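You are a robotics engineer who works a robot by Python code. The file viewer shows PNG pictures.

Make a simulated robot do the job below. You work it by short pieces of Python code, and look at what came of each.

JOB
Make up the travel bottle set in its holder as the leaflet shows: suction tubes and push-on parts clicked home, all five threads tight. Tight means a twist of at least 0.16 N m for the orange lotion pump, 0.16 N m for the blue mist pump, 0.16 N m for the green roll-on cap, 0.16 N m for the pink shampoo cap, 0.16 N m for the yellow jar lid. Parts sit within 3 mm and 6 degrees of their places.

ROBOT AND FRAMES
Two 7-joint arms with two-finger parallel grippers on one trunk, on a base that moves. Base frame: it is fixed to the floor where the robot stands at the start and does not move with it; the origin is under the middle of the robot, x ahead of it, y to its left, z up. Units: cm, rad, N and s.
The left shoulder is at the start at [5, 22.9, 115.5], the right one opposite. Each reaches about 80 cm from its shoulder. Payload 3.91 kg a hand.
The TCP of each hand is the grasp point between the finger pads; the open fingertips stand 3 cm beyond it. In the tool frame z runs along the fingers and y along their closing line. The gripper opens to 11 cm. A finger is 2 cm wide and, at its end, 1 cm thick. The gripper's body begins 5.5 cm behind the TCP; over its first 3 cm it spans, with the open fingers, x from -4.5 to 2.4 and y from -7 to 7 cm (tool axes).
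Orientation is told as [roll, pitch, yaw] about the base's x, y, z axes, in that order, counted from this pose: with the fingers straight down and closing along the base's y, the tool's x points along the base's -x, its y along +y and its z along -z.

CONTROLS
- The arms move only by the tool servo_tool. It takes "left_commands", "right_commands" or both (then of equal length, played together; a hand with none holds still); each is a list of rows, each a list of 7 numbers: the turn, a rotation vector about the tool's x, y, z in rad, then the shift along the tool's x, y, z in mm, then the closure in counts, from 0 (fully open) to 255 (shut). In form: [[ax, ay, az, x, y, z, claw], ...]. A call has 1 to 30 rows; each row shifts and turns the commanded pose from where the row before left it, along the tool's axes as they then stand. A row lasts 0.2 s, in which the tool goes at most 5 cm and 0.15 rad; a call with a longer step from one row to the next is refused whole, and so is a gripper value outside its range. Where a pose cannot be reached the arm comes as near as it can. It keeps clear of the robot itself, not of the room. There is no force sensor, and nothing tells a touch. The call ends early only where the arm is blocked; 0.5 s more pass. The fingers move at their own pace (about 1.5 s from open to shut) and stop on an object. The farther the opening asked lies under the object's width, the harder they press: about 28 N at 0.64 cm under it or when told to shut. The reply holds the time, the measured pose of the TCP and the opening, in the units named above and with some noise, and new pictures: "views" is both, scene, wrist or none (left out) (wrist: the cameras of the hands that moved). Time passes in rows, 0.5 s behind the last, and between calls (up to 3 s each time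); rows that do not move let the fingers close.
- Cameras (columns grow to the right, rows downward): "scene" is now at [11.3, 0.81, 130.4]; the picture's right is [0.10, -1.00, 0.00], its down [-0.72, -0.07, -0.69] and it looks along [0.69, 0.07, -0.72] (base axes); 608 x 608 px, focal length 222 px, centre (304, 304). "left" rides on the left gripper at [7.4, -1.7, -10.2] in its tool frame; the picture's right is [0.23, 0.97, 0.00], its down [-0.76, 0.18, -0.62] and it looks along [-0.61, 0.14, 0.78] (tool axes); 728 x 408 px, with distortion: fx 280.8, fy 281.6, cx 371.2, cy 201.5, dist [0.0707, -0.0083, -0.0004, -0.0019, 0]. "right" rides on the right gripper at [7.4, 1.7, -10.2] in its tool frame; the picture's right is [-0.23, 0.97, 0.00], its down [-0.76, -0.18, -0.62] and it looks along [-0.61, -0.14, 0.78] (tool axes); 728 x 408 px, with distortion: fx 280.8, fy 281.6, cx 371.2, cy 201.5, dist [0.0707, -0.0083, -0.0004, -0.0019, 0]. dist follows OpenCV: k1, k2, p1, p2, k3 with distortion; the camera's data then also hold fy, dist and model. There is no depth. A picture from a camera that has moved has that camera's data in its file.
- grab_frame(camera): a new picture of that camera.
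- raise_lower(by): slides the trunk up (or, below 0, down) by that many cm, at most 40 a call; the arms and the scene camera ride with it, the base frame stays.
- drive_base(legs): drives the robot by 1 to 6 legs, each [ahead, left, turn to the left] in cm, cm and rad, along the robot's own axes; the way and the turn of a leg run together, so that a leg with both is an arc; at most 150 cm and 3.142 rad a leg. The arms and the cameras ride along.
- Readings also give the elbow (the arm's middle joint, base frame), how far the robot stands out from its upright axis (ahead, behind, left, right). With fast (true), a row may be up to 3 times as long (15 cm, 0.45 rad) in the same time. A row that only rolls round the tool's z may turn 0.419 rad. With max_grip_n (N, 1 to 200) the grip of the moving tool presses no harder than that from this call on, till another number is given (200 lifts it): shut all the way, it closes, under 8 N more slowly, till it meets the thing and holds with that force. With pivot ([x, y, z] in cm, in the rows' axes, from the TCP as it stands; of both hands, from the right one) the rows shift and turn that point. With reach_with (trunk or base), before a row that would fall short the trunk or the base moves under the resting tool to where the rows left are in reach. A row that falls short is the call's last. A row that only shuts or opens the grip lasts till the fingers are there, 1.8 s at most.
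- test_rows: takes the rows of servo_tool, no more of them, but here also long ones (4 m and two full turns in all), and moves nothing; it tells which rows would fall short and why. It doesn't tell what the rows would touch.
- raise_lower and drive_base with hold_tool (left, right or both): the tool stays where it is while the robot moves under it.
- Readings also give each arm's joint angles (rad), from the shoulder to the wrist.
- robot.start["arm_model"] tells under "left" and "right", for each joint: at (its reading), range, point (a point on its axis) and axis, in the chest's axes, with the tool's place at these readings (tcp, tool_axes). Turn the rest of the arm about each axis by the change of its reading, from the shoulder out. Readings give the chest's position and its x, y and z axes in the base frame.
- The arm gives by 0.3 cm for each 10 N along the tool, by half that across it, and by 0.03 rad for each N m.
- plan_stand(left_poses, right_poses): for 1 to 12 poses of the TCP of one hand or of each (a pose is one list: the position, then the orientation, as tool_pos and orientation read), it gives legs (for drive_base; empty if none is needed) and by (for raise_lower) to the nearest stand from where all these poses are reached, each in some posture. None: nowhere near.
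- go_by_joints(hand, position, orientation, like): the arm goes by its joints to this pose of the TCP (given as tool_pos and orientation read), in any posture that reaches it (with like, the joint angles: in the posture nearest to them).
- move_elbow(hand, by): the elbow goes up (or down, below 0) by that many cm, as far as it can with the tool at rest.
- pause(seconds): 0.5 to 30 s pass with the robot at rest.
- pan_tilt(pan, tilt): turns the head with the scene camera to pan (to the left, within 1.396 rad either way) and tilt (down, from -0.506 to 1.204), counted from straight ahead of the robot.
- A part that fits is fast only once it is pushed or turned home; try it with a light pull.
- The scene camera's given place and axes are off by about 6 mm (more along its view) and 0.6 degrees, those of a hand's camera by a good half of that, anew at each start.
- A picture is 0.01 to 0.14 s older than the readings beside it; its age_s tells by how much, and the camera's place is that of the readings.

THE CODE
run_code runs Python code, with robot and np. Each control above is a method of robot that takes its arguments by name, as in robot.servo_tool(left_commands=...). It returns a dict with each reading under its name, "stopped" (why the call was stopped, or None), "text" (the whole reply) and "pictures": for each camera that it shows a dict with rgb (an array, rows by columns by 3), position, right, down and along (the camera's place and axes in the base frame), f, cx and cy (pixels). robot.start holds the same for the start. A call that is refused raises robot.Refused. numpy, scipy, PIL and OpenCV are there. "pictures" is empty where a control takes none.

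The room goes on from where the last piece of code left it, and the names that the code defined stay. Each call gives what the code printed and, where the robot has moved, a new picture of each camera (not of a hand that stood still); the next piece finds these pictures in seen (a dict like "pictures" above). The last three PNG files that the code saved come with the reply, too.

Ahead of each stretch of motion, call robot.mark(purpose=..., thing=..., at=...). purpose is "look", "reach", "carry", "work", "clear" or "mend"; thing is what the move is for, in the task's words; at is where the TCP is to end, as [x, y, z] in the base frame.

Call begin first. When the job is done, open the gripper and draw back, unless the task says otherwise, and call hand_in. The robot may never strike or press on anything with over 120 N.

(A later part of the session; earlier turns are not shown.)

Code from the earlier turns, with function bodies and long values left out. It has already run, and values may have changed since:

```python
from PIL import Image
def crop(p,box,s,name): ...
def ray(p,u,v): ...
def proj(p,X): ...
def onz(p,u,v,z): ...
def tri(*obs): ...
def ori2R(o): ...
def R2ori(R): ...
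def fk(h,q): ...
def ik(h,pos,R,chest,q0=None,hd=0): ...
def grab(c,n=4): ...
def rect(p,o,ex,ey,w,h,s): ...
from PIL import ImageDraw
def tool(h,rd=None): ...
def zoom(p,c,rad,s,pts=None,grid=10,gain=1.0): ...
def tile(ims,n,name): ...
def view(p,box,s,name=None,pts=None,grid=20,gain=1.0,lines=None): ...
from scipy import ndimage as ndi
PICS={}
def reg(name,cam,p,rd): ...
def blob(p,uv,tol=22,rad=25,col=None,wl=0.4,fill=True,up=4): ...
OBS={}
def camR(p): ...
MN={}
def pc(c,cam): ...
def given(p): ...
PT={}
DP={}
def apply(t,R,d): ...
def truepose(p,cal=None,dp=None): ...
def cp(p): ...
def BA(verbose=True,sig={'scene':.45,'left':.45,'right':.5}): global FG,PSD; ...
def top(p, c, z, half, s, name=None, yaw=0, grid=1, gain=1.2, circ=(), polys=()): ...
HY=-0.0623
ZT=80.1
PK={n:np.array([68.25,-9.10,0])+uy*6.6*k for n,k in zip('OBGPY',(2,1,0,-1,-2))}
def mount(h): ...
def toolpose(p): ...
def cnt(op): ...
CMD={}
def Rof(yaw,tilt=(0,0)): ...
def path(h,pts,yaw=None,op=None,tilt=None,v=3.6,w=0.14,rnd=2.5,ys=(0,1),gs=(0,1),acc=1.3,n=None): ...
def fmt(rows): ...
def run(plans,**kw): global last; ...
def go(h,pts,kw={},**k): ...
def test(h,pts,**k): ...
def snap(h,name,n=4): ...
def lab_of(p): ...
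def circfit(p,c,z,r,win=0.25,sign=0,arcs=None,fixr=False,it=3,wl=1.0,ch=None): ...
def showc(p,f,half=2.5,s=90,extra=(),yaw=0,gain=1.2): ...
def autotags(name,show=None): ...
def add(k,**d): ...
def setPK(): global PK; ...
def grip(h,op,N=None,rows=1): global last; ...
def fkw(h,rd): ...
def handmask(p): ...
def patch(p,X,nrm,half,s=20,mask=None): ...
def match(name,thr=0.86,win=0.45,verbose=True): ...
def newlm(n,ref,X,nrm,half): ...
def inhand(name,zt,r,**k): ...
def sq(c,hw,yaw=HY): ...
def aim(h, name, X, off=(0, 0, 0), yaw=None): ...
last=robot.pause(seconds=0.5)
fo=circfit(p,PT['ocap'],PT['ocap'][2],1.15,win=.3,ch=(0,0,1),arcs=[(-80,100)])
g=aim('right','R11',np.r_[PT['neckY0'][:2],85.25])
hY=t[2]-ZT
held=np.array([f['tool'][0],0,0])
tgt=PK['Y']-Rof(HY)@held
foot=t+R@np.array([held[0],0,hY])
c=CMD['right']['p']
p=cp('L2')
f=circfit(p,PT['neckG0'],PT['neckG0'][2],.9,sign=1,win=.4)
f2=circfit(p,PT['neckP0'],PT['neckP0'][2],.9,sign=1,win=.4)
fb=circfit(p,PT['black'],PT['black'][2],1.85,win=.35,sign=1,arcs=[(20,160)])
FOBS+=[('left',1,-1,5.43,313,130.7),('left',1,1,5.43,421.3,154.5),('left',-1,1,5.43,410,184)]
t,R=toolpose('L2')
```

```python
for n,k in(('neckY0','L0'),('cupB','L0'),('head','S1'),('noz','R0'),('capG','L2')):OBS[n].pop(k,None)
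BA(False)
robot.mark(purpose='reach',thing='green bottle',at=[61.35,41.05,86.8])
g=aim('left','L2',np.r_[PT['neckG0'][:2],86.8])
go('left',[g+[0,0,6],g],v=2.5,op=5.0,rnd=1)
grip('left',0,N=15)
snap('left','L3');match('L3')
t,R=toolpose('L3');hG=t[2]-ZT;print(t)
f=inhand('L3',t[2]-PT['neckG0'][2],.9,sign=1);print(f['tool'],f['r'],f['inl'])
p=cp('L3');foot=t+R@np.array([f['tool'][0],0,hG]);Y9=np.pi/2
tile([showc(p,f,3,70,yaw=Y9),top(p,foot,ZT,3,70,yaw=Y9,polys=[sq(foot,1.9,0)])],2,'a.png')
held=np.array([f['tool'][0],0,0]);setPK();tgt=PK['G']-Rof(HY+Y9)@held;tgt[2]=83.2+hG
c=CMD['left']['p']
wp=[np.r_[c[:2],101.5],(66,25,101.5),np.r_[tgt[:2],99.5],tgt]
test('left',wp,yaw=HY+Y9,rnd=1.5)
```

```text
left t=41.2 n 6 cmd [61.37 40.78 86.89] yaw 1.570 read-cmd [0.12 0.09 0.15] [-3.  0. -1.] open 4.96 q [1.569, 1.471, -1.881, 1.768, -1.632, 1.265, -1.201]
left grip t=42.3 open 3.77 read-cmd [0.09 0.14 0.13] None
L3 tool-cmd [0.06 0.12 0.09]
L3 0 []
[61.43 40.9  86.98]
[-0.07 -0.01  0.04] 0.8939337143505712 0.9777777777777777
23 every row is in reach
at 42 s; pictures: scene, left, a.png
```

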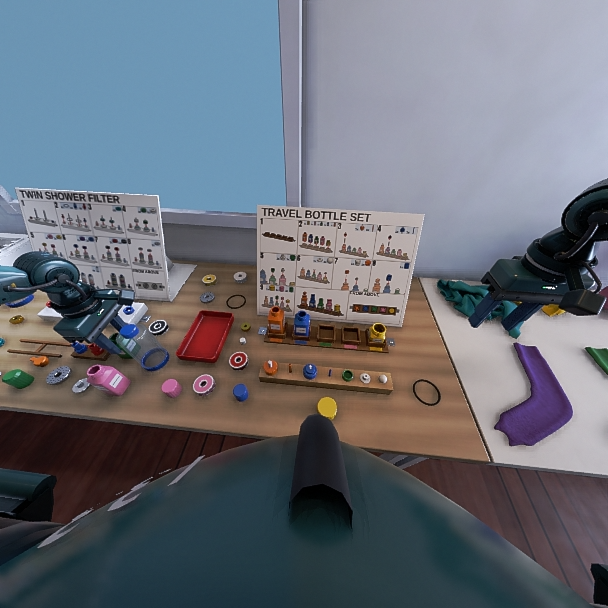

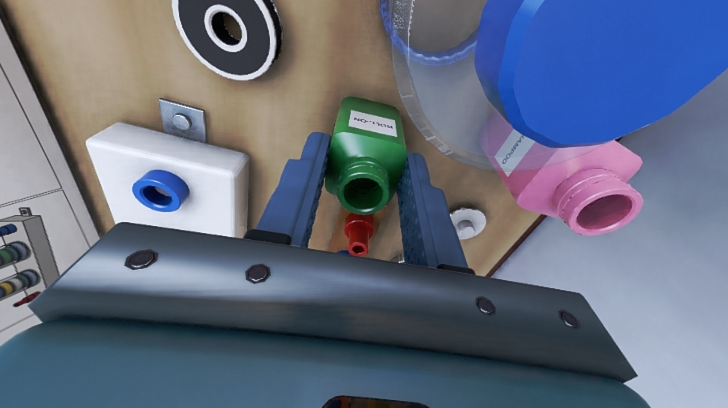

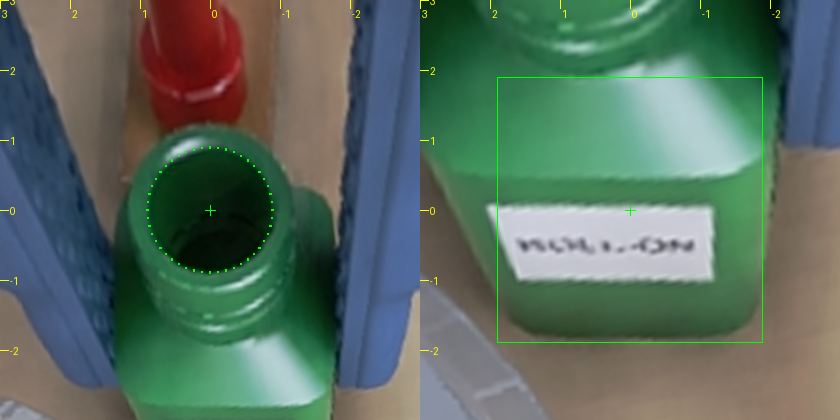

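```python
wp=[np.r_[c[:2],101.8],np.r_[tgt[:2],99],tgt]
robot.mark(purpose='carry',thing='green bottle',at=[tgt[0],tgt[1],80.6+hG])
go('left',wp,yaw=HY+Y9,rnd=1.5)
snap('left','L4');autotags('L4');match('L4');BA(False)
t,R=toolpose('L4');foot=t+R@np.array([held[0],0,hG]);setPK();print('tool',t,R2ori(R),'foot',foot,'pocket',PK['G'],DP.get('L4'));p=cp('L4')
tile([top(p,foot,foot[2],3.2,70,yaw=HY+Y9,polys=[sq(foot,1.9)]),top(p,PK['G'],82.3,3.2,70,yaw=HY+Y9,polys=[sq(PK['G'],2.32)]),top(p,PK['P'],82.3,3.2,70,yaw=HY+Y9,polys=[sq(PK['P'],2.32)])],3,'b.png')
```

```text
left t=47.4 n 23 cmd [68.46 -9.16 90.08] yaw 1.508 read-cmd [ 0.1  -0.15  0.19] [-2.  2. -1.] open 3.77 q [1.587, 0.093, -1.805, 1.309, -1.492, 1.351, -0.361]
L4 tool-cmd [ 0.09 -0.21  0.18]
L4 []
L4 1 []
tool [68.57 -9.35 90.28] [0.   0.   1.51] foot [68.55 -9.28 83.4 ] pocket [68.47 -9.09 80.64] [ 0.01  0.02  0.02  0.   -0.    0.  ]
at 47 s; pictures: scene, left, b.png
```

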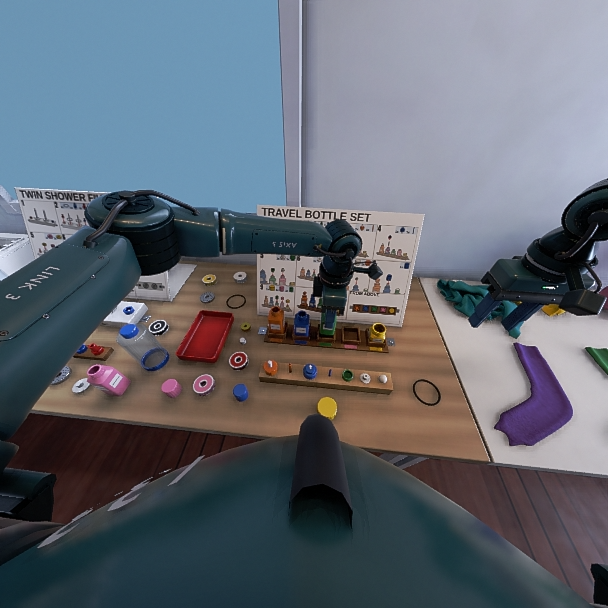

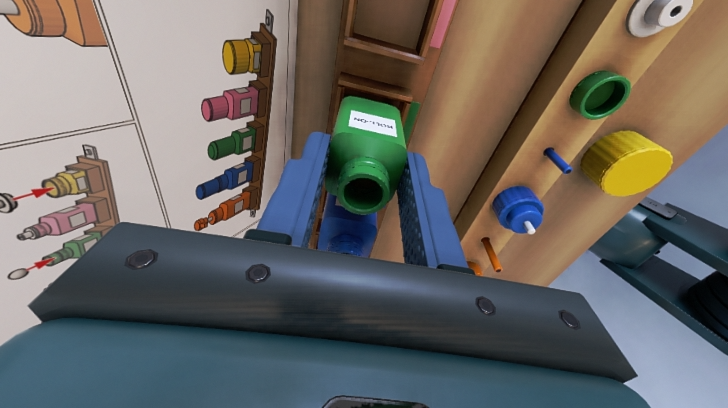

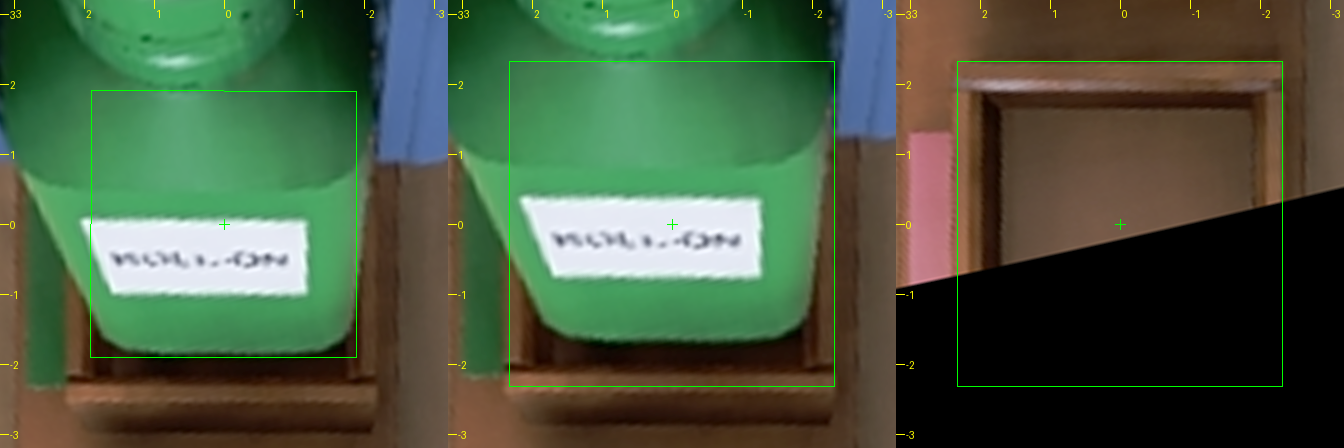

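```python
c=CMD['left']['p']+np.array([-.08,.15,0])
go('left',[c+[0,0,-.35],c+[0,0,-2.75]],v=.8,acc=.4,rnd=.2)
snap('left','L5');match('L5')
f=inhand('L5',0.04,.9,sign=1);print(f['tool'],f['r'],f['inl'])
assert abs(f['tool'][0]+.07)<.15
robot.mark(purpose='clear',thing='green bottle',at=[68.4,-9,95])
grip('left',4.8)
robot.mark(purpose='reach',thing='pink bottle',at=[52.3,38.7,88.4])
c=CMD['left']['p']
go('left',[c+[0,0,8.5],(52.3,22,98),(52.3,38.7,98),(52.3,38.7,94.2)],yaw=-.12,op=5.2,ys=(.1,.85),gs=(.25,1),rnd=1.5)
snap('left','L6');match('L6')
p=cp('L6');f=circfit(p,PT['neckP0'],PT['neckP0'][2],.9,sign=1);print(f['c'],f['r'],f['inl'])
tile([showc(p,f,3,70,yaw=-.12),top(p,f['c'],86.4,3,70,yaw=-.12),top(p,f['c'],ZT,3,70,yaw=-.12)],3,'a.png')
view(cp('L4'),(450,0,728,290),4,'b.png',pts=[proj(cp('L4'),PT[n]) for n in('noz','hous','stemB','tBt','tBb','tOb','tOt','lidY')])
```

```text
left t=48.7 n 5 cmd [68.38 -9.01 87.33] yaw 1.508 read-cmd [ 0.1  -0.16  0.42] [-6.  2. -1.] open 3.77 q [1.541, 0.093, -1.829, 1.302, -1.525, 1.307, -0.36]
L5 tool-cmd [-0.01 -0.14  0.31]
L5 0 []
[-0.11 -0.01  0.04] 0.8848123834587082 0.9666666666666667
left grip t=49.5 open 4.78 read-cmd [0.1  0.01 0.04] None
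left t=53.9 n 20 cmd [52.3 38.7 94.2] yaw -0.120 read-cmd [ 0.07  0.09 -0.03] [ 0.  1. -0.] open 5.25 q [1.772, 1.791, -1.813, 2.173, -1.632, 1.559, -2.805]
L6 tool-cmd [ 0.02  0.09 -0.06]
L6 4 ['red', 'black', 'pink', 'mesh']
[52.35 38.59 88.53] 0.9041858083178747 0.8222222222222222
at 54 s; pictures: scene, left, a.png, b.png
```

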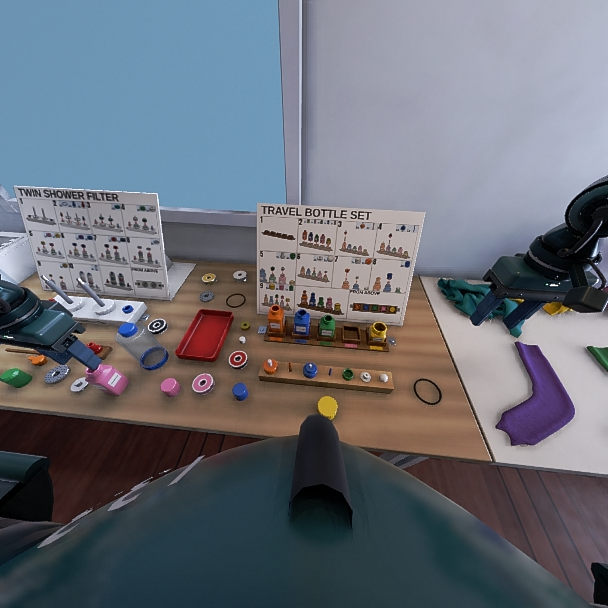

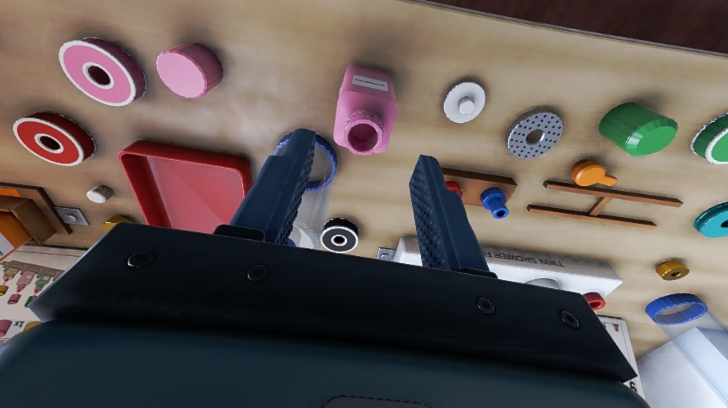

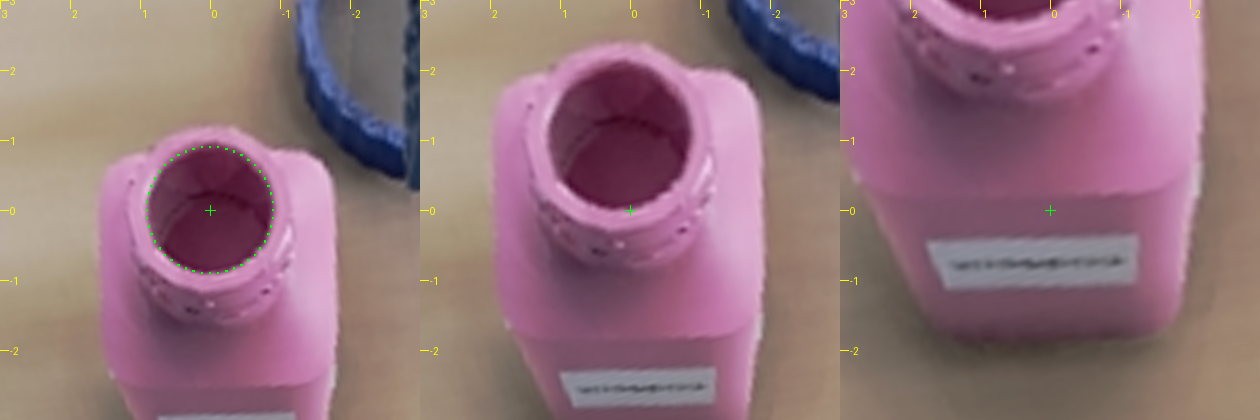

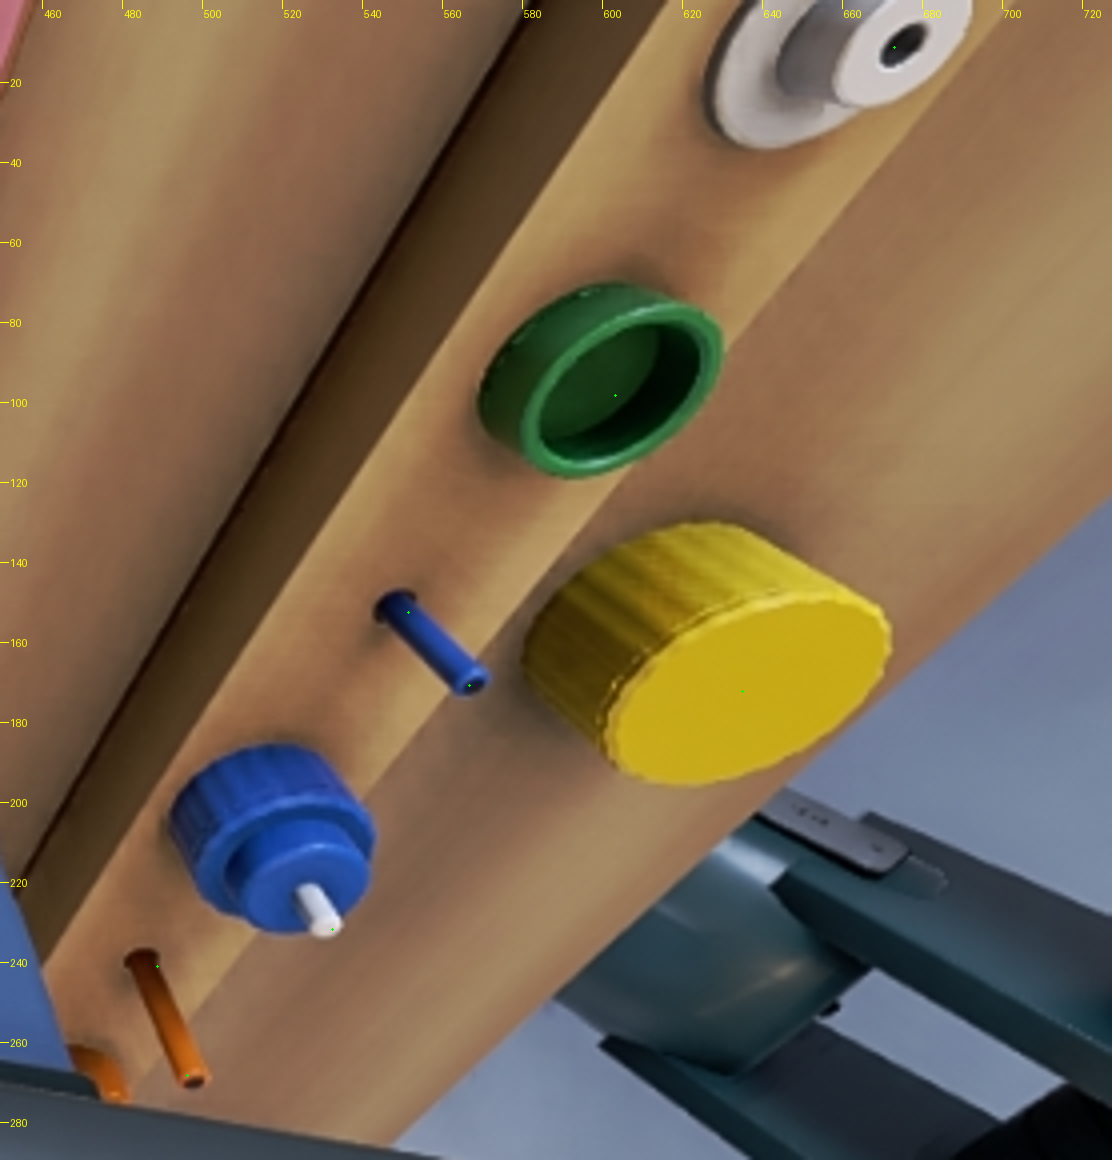

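```python
add('L4',noz=(675,10.7),tBt=(567.3,170.3),tBb=(548,151),tOt=(497.8,269.3),tOb=(485,239.3),stemB=(530.7,230.5))
q=cp('L4');fh=circfit(q,PT['hous'],PT['hous'][2],1.0,win=.15,sign=1);print(fh['c'],fh['r'],fh['inl']);add('L4',hous=fh['uv'])
fl=circfit(q,PT['lidY'],PT['lidY'][2],2.0,win=.25,arcs=[(60,250)]);print(fl['c'],fl['r'],fl['inl'])
add('L6',neckP0=f['uv'],knob=(466,107),btn=(94,195))
for k in('S1','S0'):OBS['tOb'].pop(k,None);OBS['tBb'].pop(k,None)
BA(False);print(last['chest position'],DP['L4'],DP['L6'])
t,R=toolpose('L6');print(t,R.T@(PT['neckP0']-t))
g=aim('left','L6',np.r_[PT['neckP0'][:2],88.2])
go('left',[g],v=2.5,op=4.9,yaw=-.11)
grip('left',0,N=15)
snap('left','L7');match('L7')
t,R=toolpose('L7');hP=t[2]-ZT;print(t)
f=inhand('L7',t[2]-PT['neckP0'][2],.9,sign=1);print(f['tool'],f['r'],f['inl'])
held=np.array([f['tool'][0],0,0]);setPK();tgt=PK['P']-Rof(HY)@held;tgt[2]=83.2+hP
c=CMD['left']['p']
wp=[np.r_[c[:2],95.5],(52.3,25,99.5),np.r_[tgt[:2],99.5],tgt]
test('left',wp,yaw=HY,rnd=1.5)
```

```text
[ 55.58 -13.32  83.84] 0.939654471483189 0.9666666666666667
[48.79 -8.5  82.6 ] 2.015572940900949 0.9148936170212766
[20.65, -3.28, 115.25] [ 0.01  0.04  0.01  0.   -0.    0.  ] [-0.03  0.06  0.04  0.   -0.    0.  ]
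[52.28 38.85 94.17] [-0.08 -0.19  5.64]
left t=55.2 n 4 cmd [52.35 38.5  88.23] yaw -0.110 read-cmd [-0.15  0.02  0.05] [-0. -4. -1.] open 5.01 q [1.655, 1.758, -1.929, 2.15, -1.74, 1.346, -2.772]
left grip t=56.1 open 3.77 read-cmd [-0.12  0.05  0.02] None
L7 tool-cmd [-0.1   0.04  0.02]
L7 1 ['mesh']
[52.25 38.54 88.24]
[-0.17  0.01 -0.3 ] 0.9580645931034738 0.8
22 every row is in reach
at 56 s; pictures: scene, left
```

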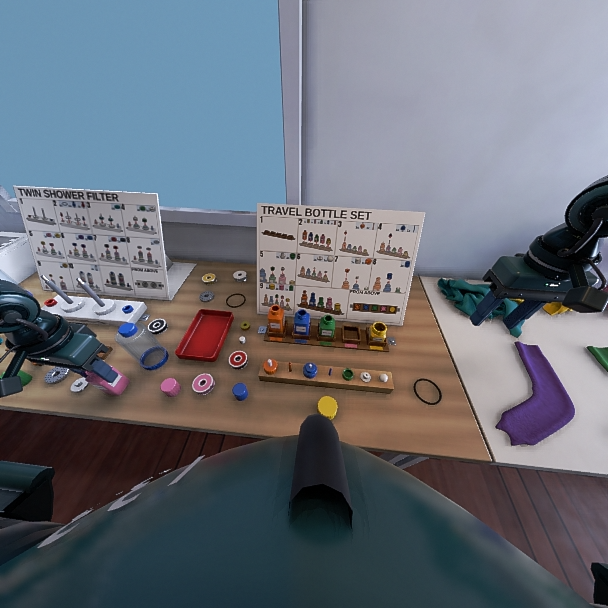

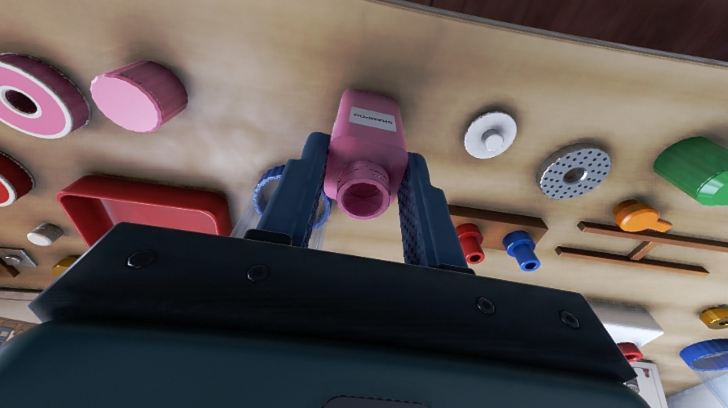

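```python
robot.mark(purpose='carry',thing='pink bottle',at=[tgt[0],tgt[1],80.6+hP])
wp=[np.r_[c[:2],96],(53,24,98.5),np.r_[tgt[:2],98.5],tgt]
go('left',wp,yaw=HY,rnd=1.5)
snap('left','L8');autotags('L8');match('L8');BA(False)
t,R=toolpose('L8');foot=t+R@np.array([held[0],0,hP]);setPK();print('tool',t,R2ori(R),'foot',foot,'pocket',PK['P'],DP.get('L8'));p=cp('L8')
tile([top(p,foot,foot[2],3.2,70,yaw=HY,polys=[sq(foot,1.9)]),top(p,PK['P'],82.3,3.2,70,yaw=HY,polys=[sq(PK['P'],2.32)])],3,'b.png')
```

```text
left t=60.9 n 22 cmd [ 67.89 -15.68  91.34] yaw -0.062 read-cmd [ 0.05 -0.14 -0.  ] [-2.  3. -3.] open 3.77 q [1.593, -0.117, -1.784, 1.094, -1.449, 1.391, -1.943]
L8 tool-cmd [ 0.07 -0.16 -0.04]
L8 [('tagY', [-0.3, -0.3]), ('tagP', [0.2, -0.1]), ('tagG', [0.5, 0.1]), ('tagB', [0.4, 0.4])]
L8 11 []
tool [ 67.97 -15.84  91.27] [ 0.    0.   -0.06] foot [ 68.11 -15.84  83.12] pocket [ 68.05 -15.69  80.65] [ 0.01 -0.   -0.03 -0.   -0.    0.  ]
at 61 s; pictures: scene, left, b.png
```

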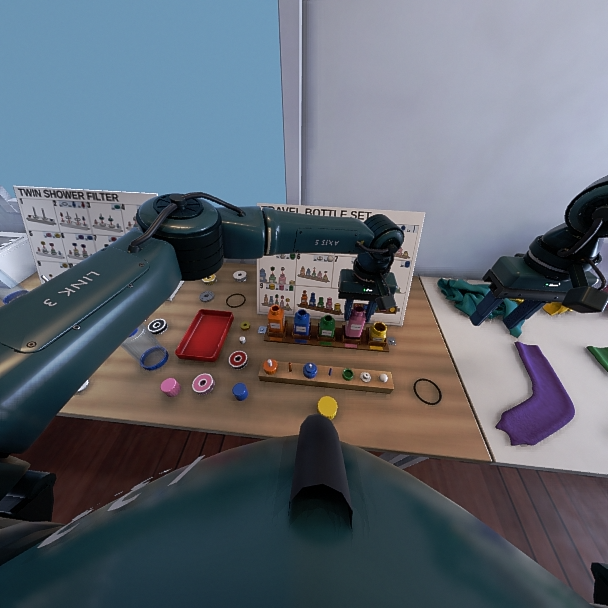

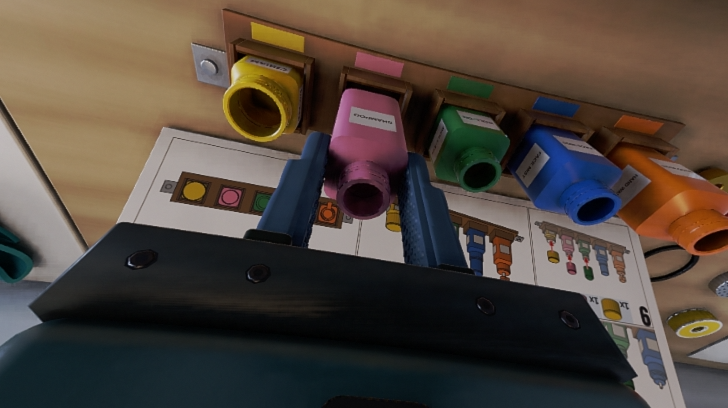

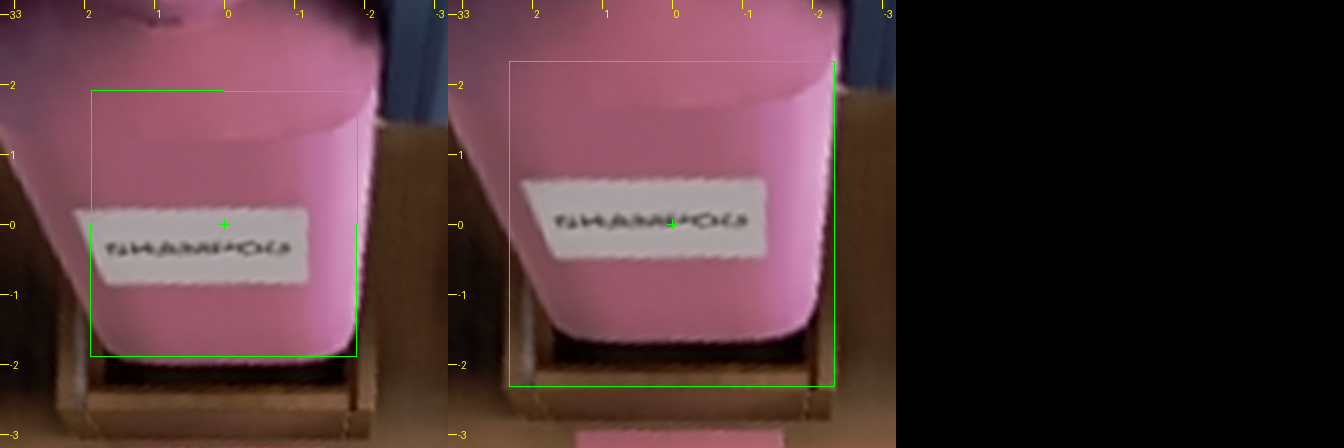

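```python
c=CMD['left']['p']+np.array([.04,.13,0])
go('left',[c+[0,0,-.3],c+[0,0,-2.45]],v=.8,acc=.4,rnd=.2)
snap('left','L9');autotags('L9');match('L9');BA(False)
for n in('tOt','tOb','tBt','tBb','stemO','stemB','hous','noz','ball','rFL','rFR'):print(n,PT[n],PSD[n])
def fakecam(h,pos,yaw,tilt,op=11):
    R=Rof(yaw,tilt);mt,mR=mount(h);Rc=R@mR
    q=dict(PICS['L1' if h=='left' else 'R1']);q.update(position=np.array(pos)+R@mt,right=Rc[:,0],down=Rc[:,1],along=Rc[:,2],rd={h+'_opening':op});return q
def handpts(h,pos,R,op=11):
    Q=[[x,y,z] for x in(-4.5,2.4) for y in(-7,0,7) for z in(-5.5,-8.5)]+[[x,sy*(op/2+1),z] for x in(-1,1) for sy in(-1,1) for z in(3,-1)]
    Q+=[np.array(MN[h][0])+[a,b,c] for a in(-2.5,2.5) for b in(-2,2) for c in(-3,2)]
    return np.array(pos)+np.array(Q)@R.T
MK=ndi.binary_dilation(handmask(fakecam('left',[0,0,0],0,(0,0))),iterations=6)
rng=np.random.default_rng(0);best=[]
Ts=np.array([[56.4,-.35,85],[56.4,-.35,89],[55.9,-9.3,84.5],[55.9,-9.3,88],[69.3,4.1,88],[69.3,4.1,92],[68.9,-2.5,91]])
for i in range(60000):
    pos=rng.uniform([42,8,86],[62,28,100]);yw=rng.uniform(-.8,.3);tl=rng.uniform(-.6,.6,2)
    if np.linalg.norm(tl)>.6:continue
    R=Rof(yw,tl);Hp=handpts('left',pos,R)
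    if Hp[:,2].min()<86 or np.linalg.norm(Hp[:,:2]-[56.7,4.1],axis=1).min()<11.5 or np.linalg.norm(Hp[:,:2]-[69.3,4.1],axis=1).min()<14 or np.linalg.norm(Hp[:,:2]-[59.2,33.3],axis=1).min()<7 or Hp[:,0].min()<37:continue
    q=fakecam('left',pos,yw,tl);cc=(Ts-q['position'])@np.stack([q['right'],q['down'],q['along']],1)
    if cc[:,2].min()<3:continue
    uv=pc(cc,'left')
    if uv.min()<10 or uv[:,0].max()>718 or uv[:,1].max()>398 or MK[uv[:,1].astype(int),uv[:,0].astype(int)].any():continue
    d=Ts[0]+[0,0,2]-q['position'];el=np.degrees(np.arcsin(-d[2]/np.linalg.norm(d)))
    best.append((np.linalg.norm(uv[1]-uv[0])/4-.15*el,el,pos,yw,tl,uv[[0,2,4]].round(0).tolist()))
best.sort(key=lambda b:-b[0])
for b in best[:8]:
    q,e=ik('left',b[2],Rof(b[3],b[4]),(20.65,-3.28,115.3),hd=-.0675,q0=[1.6,1.2,-1.9,2.2,-1.7,1.3,-2.3]);print(np.round(b[:2],1),b[2],round(b[3],2),b[4],b[5],q,round(e,2))
```

```text
left t=62.3 n 5 cmd [ 67.93 -15.55  88.89] yaw -0.062 read-cmd [0.09 0.03 0.23] [-6.  5. -4.] open 3.77 q [1.553, -0.112, -1.806, 1.089, -1.473, 1.353, -1.948]
L9 tool-cmd [0.16 0.   0.13]
L9 [('tagY', [-0.2, 0.2]), ('tagB', [0.4, 0.6])]
L9 7 []
tOt [56.49 -0.34 86.04] [0.05 0.04 0.1 ]
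tOb [56.4  -0.32 82.71] [0.05 0.05 0.1 ]
tBt [55.89 -9.31 85.19] [0.04 0.03 0.1 ]
tBb [55.91 -9.32 82.79] [0.05 0.04 0.1 ]
stemO [56.77  4.14 86.23] [0.06 0.05 0.15]
stemB [56.17 -4.81 86.08] [0.04 0.03 0.09]
hous [ 55.62 -13.31  83.86] [0.04 0.03 0.09]
noz [ 55.4  -17.31  84.03] [0.04 0.03 0.09]
ball [ 55.16 -21.17  83.53] [0.05 0.04 0.11]
rFL [55.16  6.81 82.41] [0.12 0.05 0.18]
rFR [ 53.08 -23.2   82.58] [0.05 0.05 0.12]
at 62 s; pictures: scene, left
```

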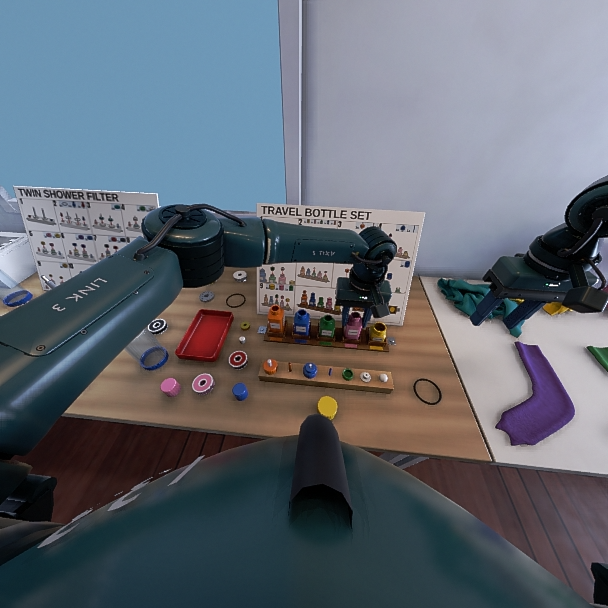

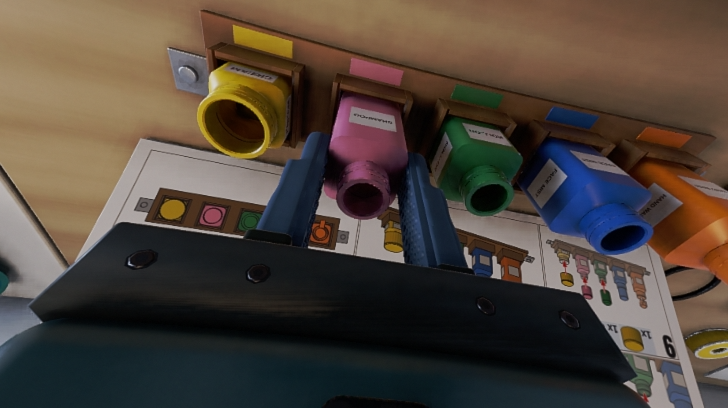

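```python
from scipy.optimize import differential_evolution
MKs={op:ndi.distance_transform_edt(1-handmask(fakecam('left',[0,0,0],0,(0,0),op))) for op in(0,4.8,11)}
def cost(x,op,Ts,mt,det=False):
    pos,yw,tl=x[:3],x[3],x[4:];R=Rof(yw,tl);Hp=handpts('left',pos,R,op);pen=0
    pen+=max(0,np.linalg.norm(tl)-mt)*20+max(0,86-Hp[:,2].min())+max(0,11.5-np.linalg.norm(Hp[:,:2]-[56.7,4.1],axis=1).min())+max(0,14-np.linalg.norm(Hp[:,:2]-[69.3,4.1],axis=1).min())+max(0,7-np.linalg.norm(Hp[:,:2]-[59.2,33.3],axis=1).min())+max(0,38-Hp[:,0].min())
    mt_,mR=mount('left');cpos=pos+R@mt_;cc=(Ts-cpos)@(R@mR)
    if cc[:,2].min()<3:return 1e3
    uv=pc(cc,'left');cl=np.clip(uv,15,[712,392]);pen+=np.abs(uv-cl).sum()*.1+np.maximum(0,10-MKs[op][cl[:,1].astype(int),cl[:,0].astype(int)]).sum()*.3
    d=Ts[0]+[0,0,2]-cpos;el=np.degrees(np.arcsin(-d[2]/np.linalg.norm(d)));res=np.linalg.norm(uv[1]-uv[0])/4
    if det:return pen,el,res,uv[::2].round(0).tolist()
    return pen*10-res+.15*el
for op,T_,mt in((11,Ts[:4],.35),(11,Ts[:4],.7),(0,Ts[:4],.5),(11,Ts[:6],.8)):
    s=differential_evolution(cost,[(42,64),(8,30),(86,102),(-.8,.5),(-.8,.8),(-.8,.8)],args=(op,T_,mt),maxiter=60,popsize=15,seed=1,polish=False)
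    x=s.x;q,e=ik('left',x[:3],Rof(x[3],x[4:]),(20.65,-3.28,115.3),hd=-.0675,q0=[1.6,1.2,-1.9,2.2,-1.7,1.3,-2.3]);print(op,x,cost(x,op,T_,mt,True),q,round(e,2))
```

```text
11 [47.41 27.39 95.54 -0.03 -0.34  0.08] (np.float64(0.0), np.float64(29.23427410652486), np.float64(11.852567291832953), [[133.0, 126.0], [62.0, 93.0]]) [ 1.71  1.81 -1.77  2.39 -1.32  1.42 -2.55] 0.0
11 [50.1  16.15 90.58 -0.8  -0.65 -0.26] (np.float64(0.0048531094182657775), np.float64(13.626015996553239), np.float64(9.39066993464972), [[312.0, 163.0], [271.0, 157.0]]) [-0.22  1.8  -0.39  2.51 -1.77  0.34 -3.  ] 0.03
0 [46.39 20.33 89.33 -0.07 -0.39  0.25] (np.float64(0.0), np.float64(25.352559842856973), np.float64(15.721512377961066), [[144.0, 208.0], [74.0, 171.0]]) [ 1.56  1.52 -1.93  2.37 -1.37  1.17 -2.43] 0.0
11 [50.43 16.42 91.69 -0.8  -0.74 -0.29] (np.float64(0.0), np.float64(13.520460251867842), np.float64(9.328371215164642), [[322.0, 138.0], [282.0, 131.0], [406.0, 219.0]]) [-0.39  2.07 -0.37  2.5  -2.25 -0.07 -2.47] 0.0
at 62 s; pictures: none, as the robot has not moved
```

```python
x=np.array([47.2,21.5,90.3,-.07,-.39,.18]);print(cost(x,4.8,Ts[:4],.5,True))
robot.mark(purpose='clear',thing='pink bottle',at=list(x[:3]))
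grip('left',4.8)
c=CMD['left']['p'];wp=[np.r_[c[:2],96.5],(52,14,96),x[:3]]
test('left',wp,yaw=x[3],tilt=x[4:],ys=(.3,1),rnd=1.5)
go('left',wp,yaw=x[3],tilt=x[4:],ys=(.3,1),rnd=1.5)
snap('left','L10');autotags('L10');match('L10')
for yw in(0.9,1.0,1.1):
    print([ik('right',pp,Rof(yw),(20.65,-3.28,115.3),hd=-.0675,q0=[1.3,0,-1.5,1.3,-1.8,1.55,-2.5])[0][6].round(2) for pp in[(56.7,4.1,86),(56.4,-.3,90),(69.3,4.1,98),(69.3,4.1,92),(56.2,-4.8,86),(68.9,-2.5,91)]])
```

```text
(np.float64(0.6044626748183912), np.float64(25.712482502178126), np.float64(14.499421793200158), [[148.0, 183.0], [77.0, 147.0]])
left grip t=63.5 open 4.78 read-cmd [-0.01  0.07  0.05] None
17 every row is in reach
left t=67.5 n 17 cmd [47.2 21.5 90.3] yaw -0.070 read-cmd [-0.1   0.03 -0.18] [-4. -2. -0.] open 4.78 q [1.525, 1.588, -1.861, 2.381, -1.398, 1.173, -2.454]
L10 tool-cmd [-0.11  0.01 -0.18]
L10 [('tagY', [-0.3, 0.5]), ('tagG', [-0.7, 0.2])]
L10 1 ['pink']
[np.float64(-2.5), np.float64(-2.48), np.float64(-2.91), np.float64(-2.92), np.float64(-2.53), np.float64(-2.9)]
[np.float64(-2.6), np.float64(-2.58), np.float64(-3.0), np.float64(-3.0), np.float64(-2.62), np.float64(-3.0)]
[np.float64(-2.7), np.float64(-2.68), np.float64(-3.0), np.float64(-3.0), np.float64(-2.72), np.float64(-3.0)]
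at 67 s; pictures: scene, left
```

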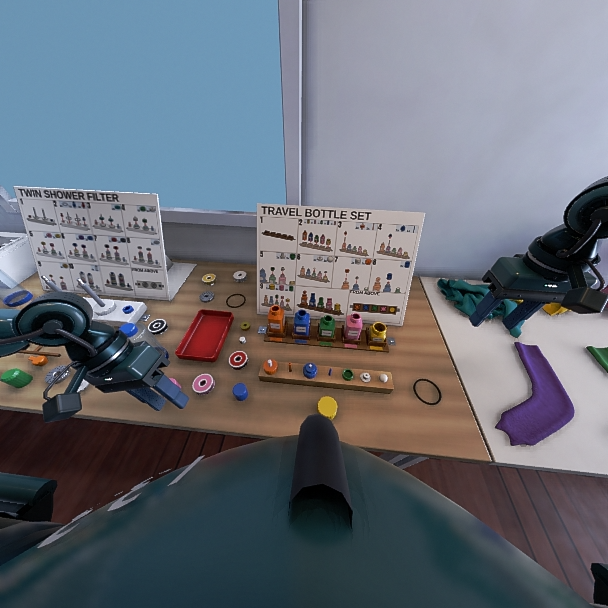

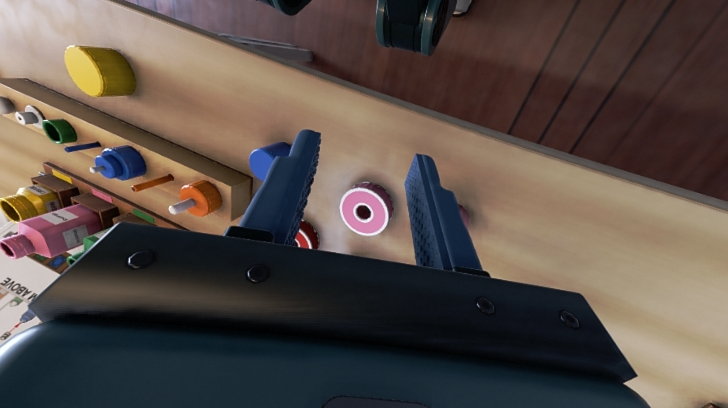

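```python
def side(p,c,z0,z1,half=2.5,s=70,name=None,gain=1.2,rings=(),pts=()):
    c=np.array(c[:2],float);d=c-p['position'][:2];d/=np.linalg.norm(d);ex=np.array([d[1],-d[0],0]);ey=np.array([0,0,-1.])
    o=np.r_[c,z1]-half*ex;a=rect(p,o,ex,ey,2*half,z1-z0,s);a=(255*(a/255.)**(1/gain)).astype(np.uint8)
    im=Image.fromarray(a);D=ImageDraw.Draw(im);n=np.r_[d,0]
    for z in np.arange(np.ceil(z0),z1,.5):
        Y=(z1-z)*s;D.line([0,Y,8 if z%1==0 else 4,Y],fill='yellow')
        if z%1==0:D.text((10,Y-5),'%g'%z,fill='yellow')
    for k in np.arange(-np.floor(half),half,1):
        X=(k+half)*s;D.line([X,0,X,8],fill='yellow');D.text((X+2,8),'%g'%k,fill='yellow')
    def w2(X):
        v=X-p['position'];X=p['position']+v*((o-p['position'])@n)/(v@n);return (X-o)@ex*s,(X-o)@ey*s
    for rg in rings:
        cc=np.array(rg[2][:2]) if len(rg)>2 else c
        for a_ in np.linspace(0,2*np.pi,40 if rg[0]>.5 else 12,endpoint=False):
            X,Y=w2(np.r_[cc+rg[0]*np.array([np.cos(a_),np.sin(a_)]),rg[1]]);D.ellipse([X-.7,Y-.7,X+.7,Y+.7],fill=(0,255,0))
    for q in pts:
        X,Y=w2(np.array(q));D.ellipse([X-1.5,Y-1.5,X+1.5,Y+1.5],fill=(255,0,255))
    if name:im.save(name)
    return im
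p=cp('L10')
tile([side(p,PT['stemO'],81.5,87.5,2,80,rings=[(1.5,82.75),(1.5,84.3)],pts=[PT['stemO']]),side(p,PT['tOt'],81.5,87.5,2,80,pts=[PT['tOt'],PT['tOb']]),side(p,PT['stemB'],81.5,87.5,2,80,rings=[(1.5,82.75),(1.5,84.3)],pts=[PT['stemB']]),side(p,PT['tBt'],81.5,87.5,2,80,pts=[PT['tBt'],PT['tBb']]),
      side(p,PT['hous'],81.5,87.5,2,80,pts=[PT['hous']]),side(p,PT['noz'],81.5,87.5,2,80,pts=[PT['noz']]),side(cp('L4'),PT['stemB'],81.5,87.5,2,80,rings=[(1.5,82.75),(1.5,84.3)]),side(cp('R6'),PT['stemB'],81.5,87.5,2,80,rings=[(1.5,82.75),(1.5,84.3)])],4,'a.png')
```

```text
at 67 s; pictures: a.png
```

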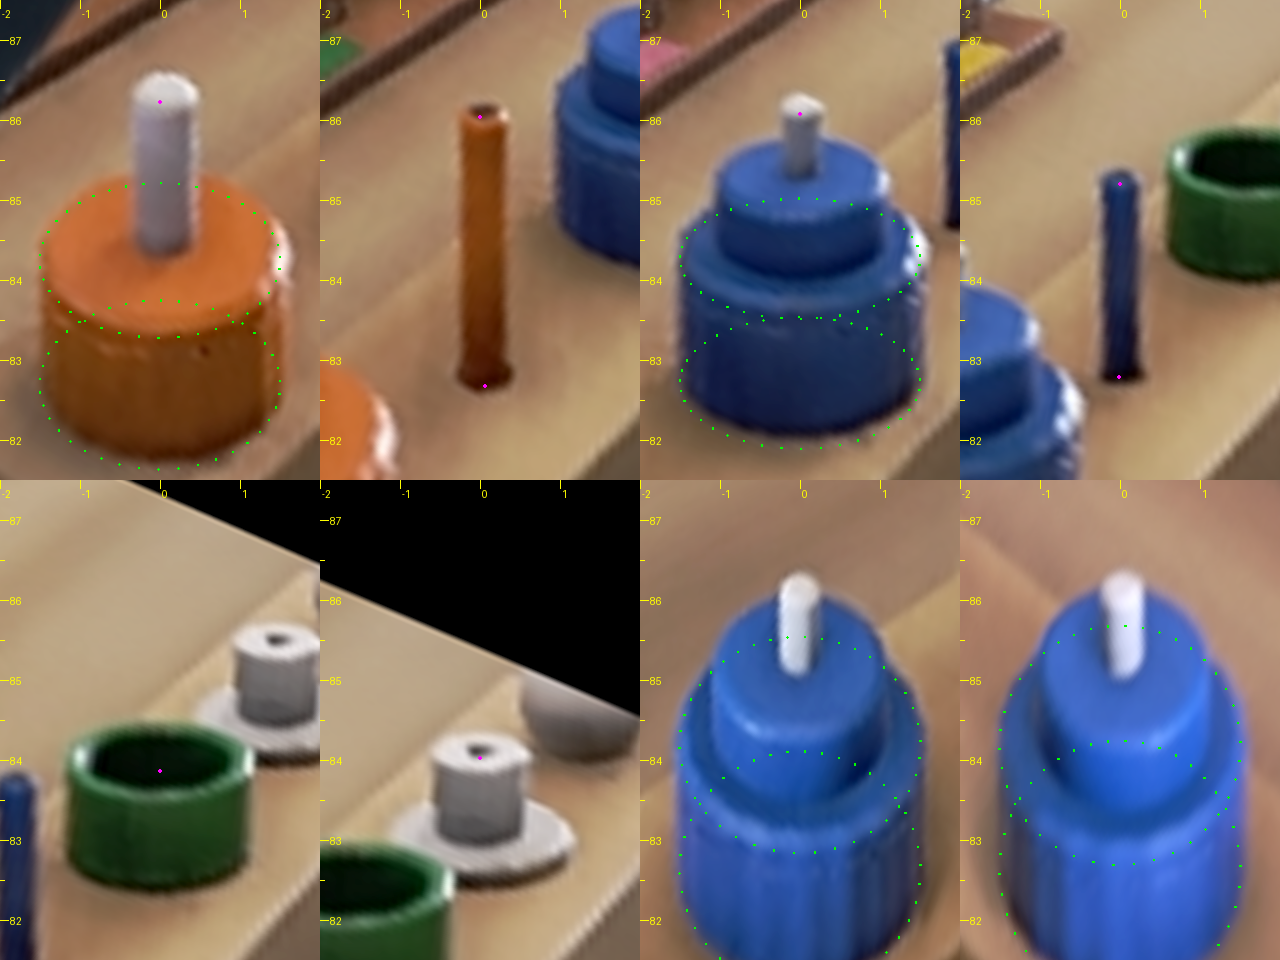

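```python
def sv(p,c,x,z):
    c=np.array(c[:2],float);d=c-p['position'][:2];d/=np.linalg.norm(d);ex=np.array([d[1],-d[0],0]);return proj(p,np.r_[c,z]+ex*x)
add('L10',tOt=sv(p,PT['tOt'],.04,86.1),tOb=sv(p,PT['tOt'],.07,82.85),tBt=sv(p,PT['tBt'],0,85.27),stemB=sv(p,PT['stemB'],.03,86.2),noz=sv(p,PT['noz'],0,84.11),hous=sv(p,PT['hous'],0,83.97),stemO=sv(p,PT['stemO'],.08,86.38))
BA(False);print(DP['L10'])
robot.mark(purpose='reach',thing='orange lotion pump',at=[56.8,4.15,86.05])
wp=[(56.8,4.15,96),(56.8,4.15,91.2)]
go('right',wp,yaw=.85,op=4.6,rnd=2)
snap('right','R16');autotags('R16');match('R16')
p=cp('R16')
view(p,(200,0,728,280),3,'a.png',pts=[proj(p,PT[n]) for n in('stemO','tOt','tOb','rFL','rBL','btn','ocap','red','nut')])
```

```text
[ 0.01  0.04 -0.03  0.    0.   -0.  ]
right t=70.8 n 15 cmd [56.8   4.15 91.2 ] yaw 0.850 read-cmd [ 0.28  0.16 -0.02] [ 3. -3.  2.] open 4.69 q [1.401, -0.024, -1.562, 1.607, -1.742, 1.587, -2.431]
R16 tool-cmd [ 0.25  0.19 -0.07]
R16 [('tagG', [1.1, 1.6]), ('tagB', [0.7, 1.1])]
R16 3 ['pink']
at 71 s; pictures: scene, right, a.png
```

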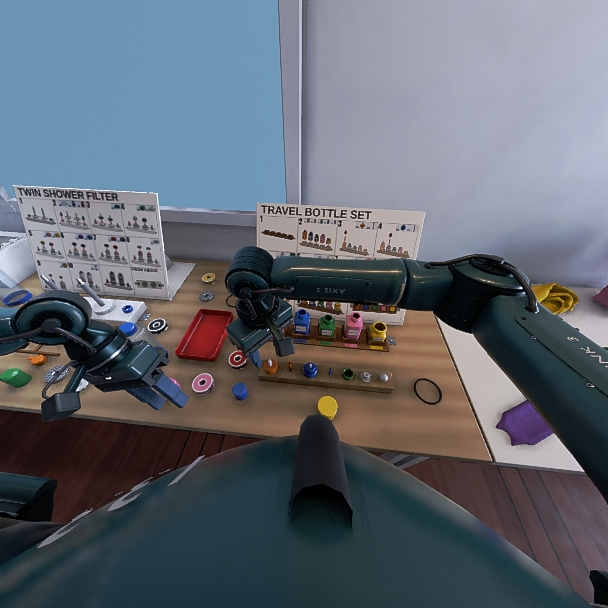

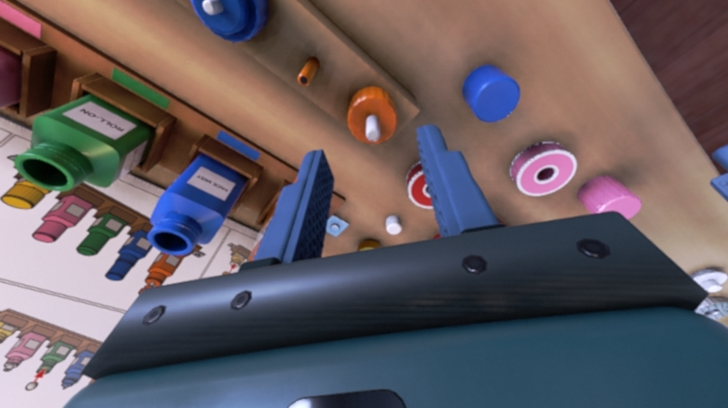

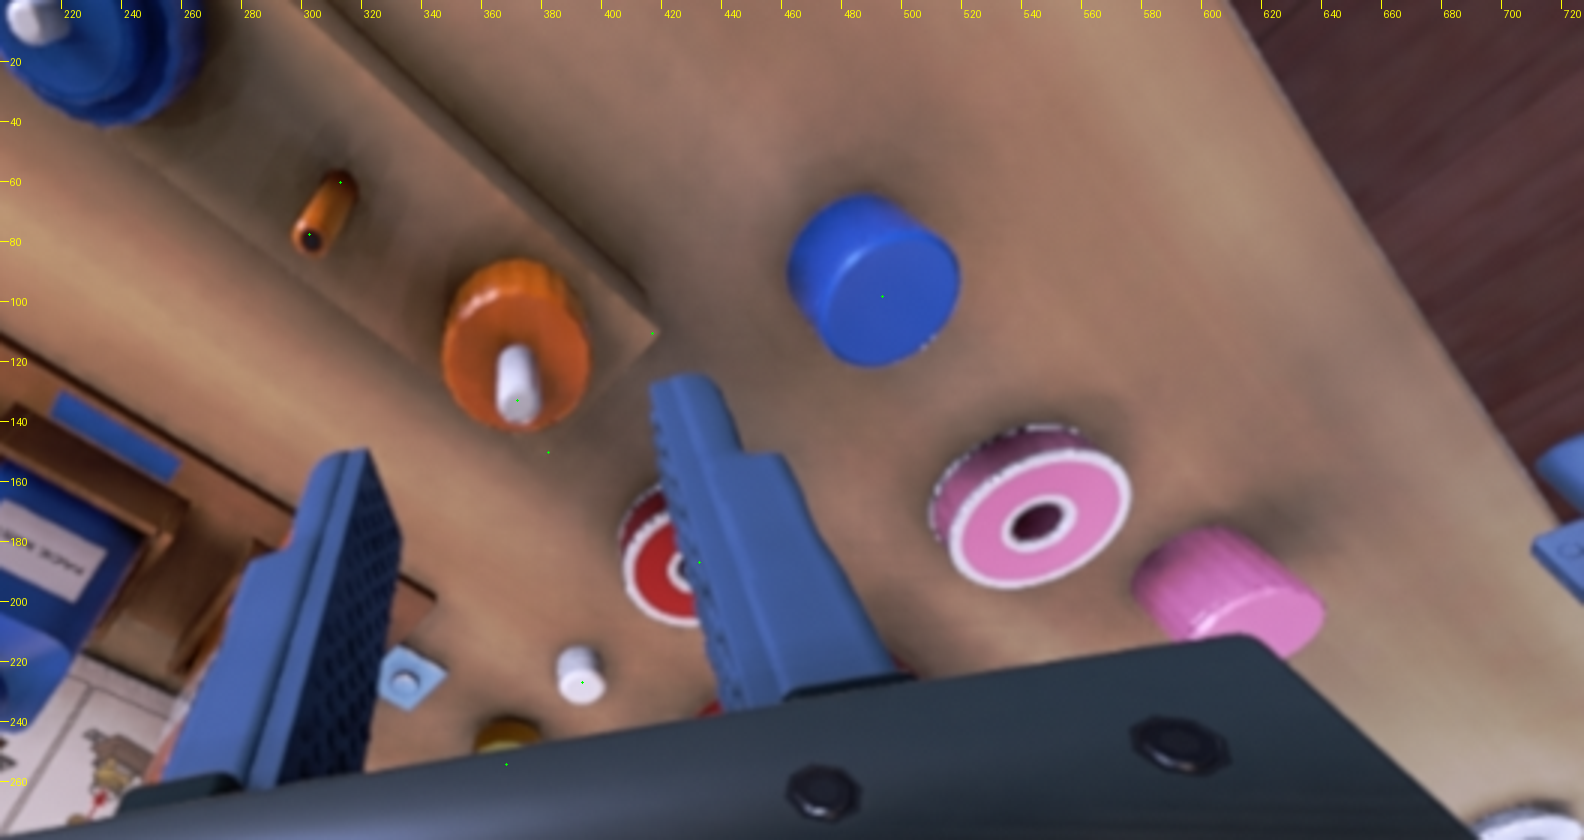

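```python
add('R16',tOt=(303.3,79.5),tOb=(313,62.5),stemO=(372.5,134.5),rFL=(419.3,110),btn=(393.7,228))
fo=circfit(p,PT['ocap'],PT['ocap'][2],1.3,win=.3,arcs=[(-40,140)]);print('ocap',fo['c'],fo['r'],fo['inl'])
HB=dict(O=8.75,B=7.95,G=6.9,P=8.45,Y=5.2)
ims=[]
for n,ks in dict(O=('R8','R10','L8'),B=('R16','L8','L9'),G=('R16','L8','L9'),Y=('R15','L8','L9')).items():
    for k in ks:
        q=cp(k);z=80.62+HB[n];f=circfit(q,PK[n],z,1.39 if n=='Y' else .9,win=.25,sign=1,arcs=[(-150,60)] if (n,k)==('O','L8') else None);print(n,k,f['c']-PK[n]*[1,1,0],round(f['r'],2),round(f['inl'],2))
        ims.append(showc(q,f,2,55,gain=1.6))
        if f['inl']>.6:add(k,**{'n'+n:f['uv']})
tile(ims,6,'a.png')
```

```text
ocap [51.7  10.47 82.65] 1.4480561587478913 0.8913043478260869
O R8 [ 0.11  0.15 89.37] 0.89 0.94
O R10 [ 0.16  0.17 89.37] 0.89 0.98
O L8 [ 0.12  0.4  89.37] 0.9 0.75
B R16 [ 0.32  0.05 88.57] 0.86 0.88
B L8 [ 0.07  0.26 88.57] 0.9 0.93
B L9 [ 0.11  0.31 88.57] 0.9 1.0
G R16 [ 0.02  0.09 87.52] 0.85 0.87
G L8 [-0.09  0.07 87.52] 0.89 0.97
G L9 [-0.07  0.08 87.52] 0.89 0.98
Y R15 [-0.05  0.08 85.82] 1.34 0.99
Y L8 [-0.09  0.12 85.82] 1.38 0.93
Y L9 [-0.09  0.12 85.82] 1.38 0.88
at 71 s; pictures: a.png
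```

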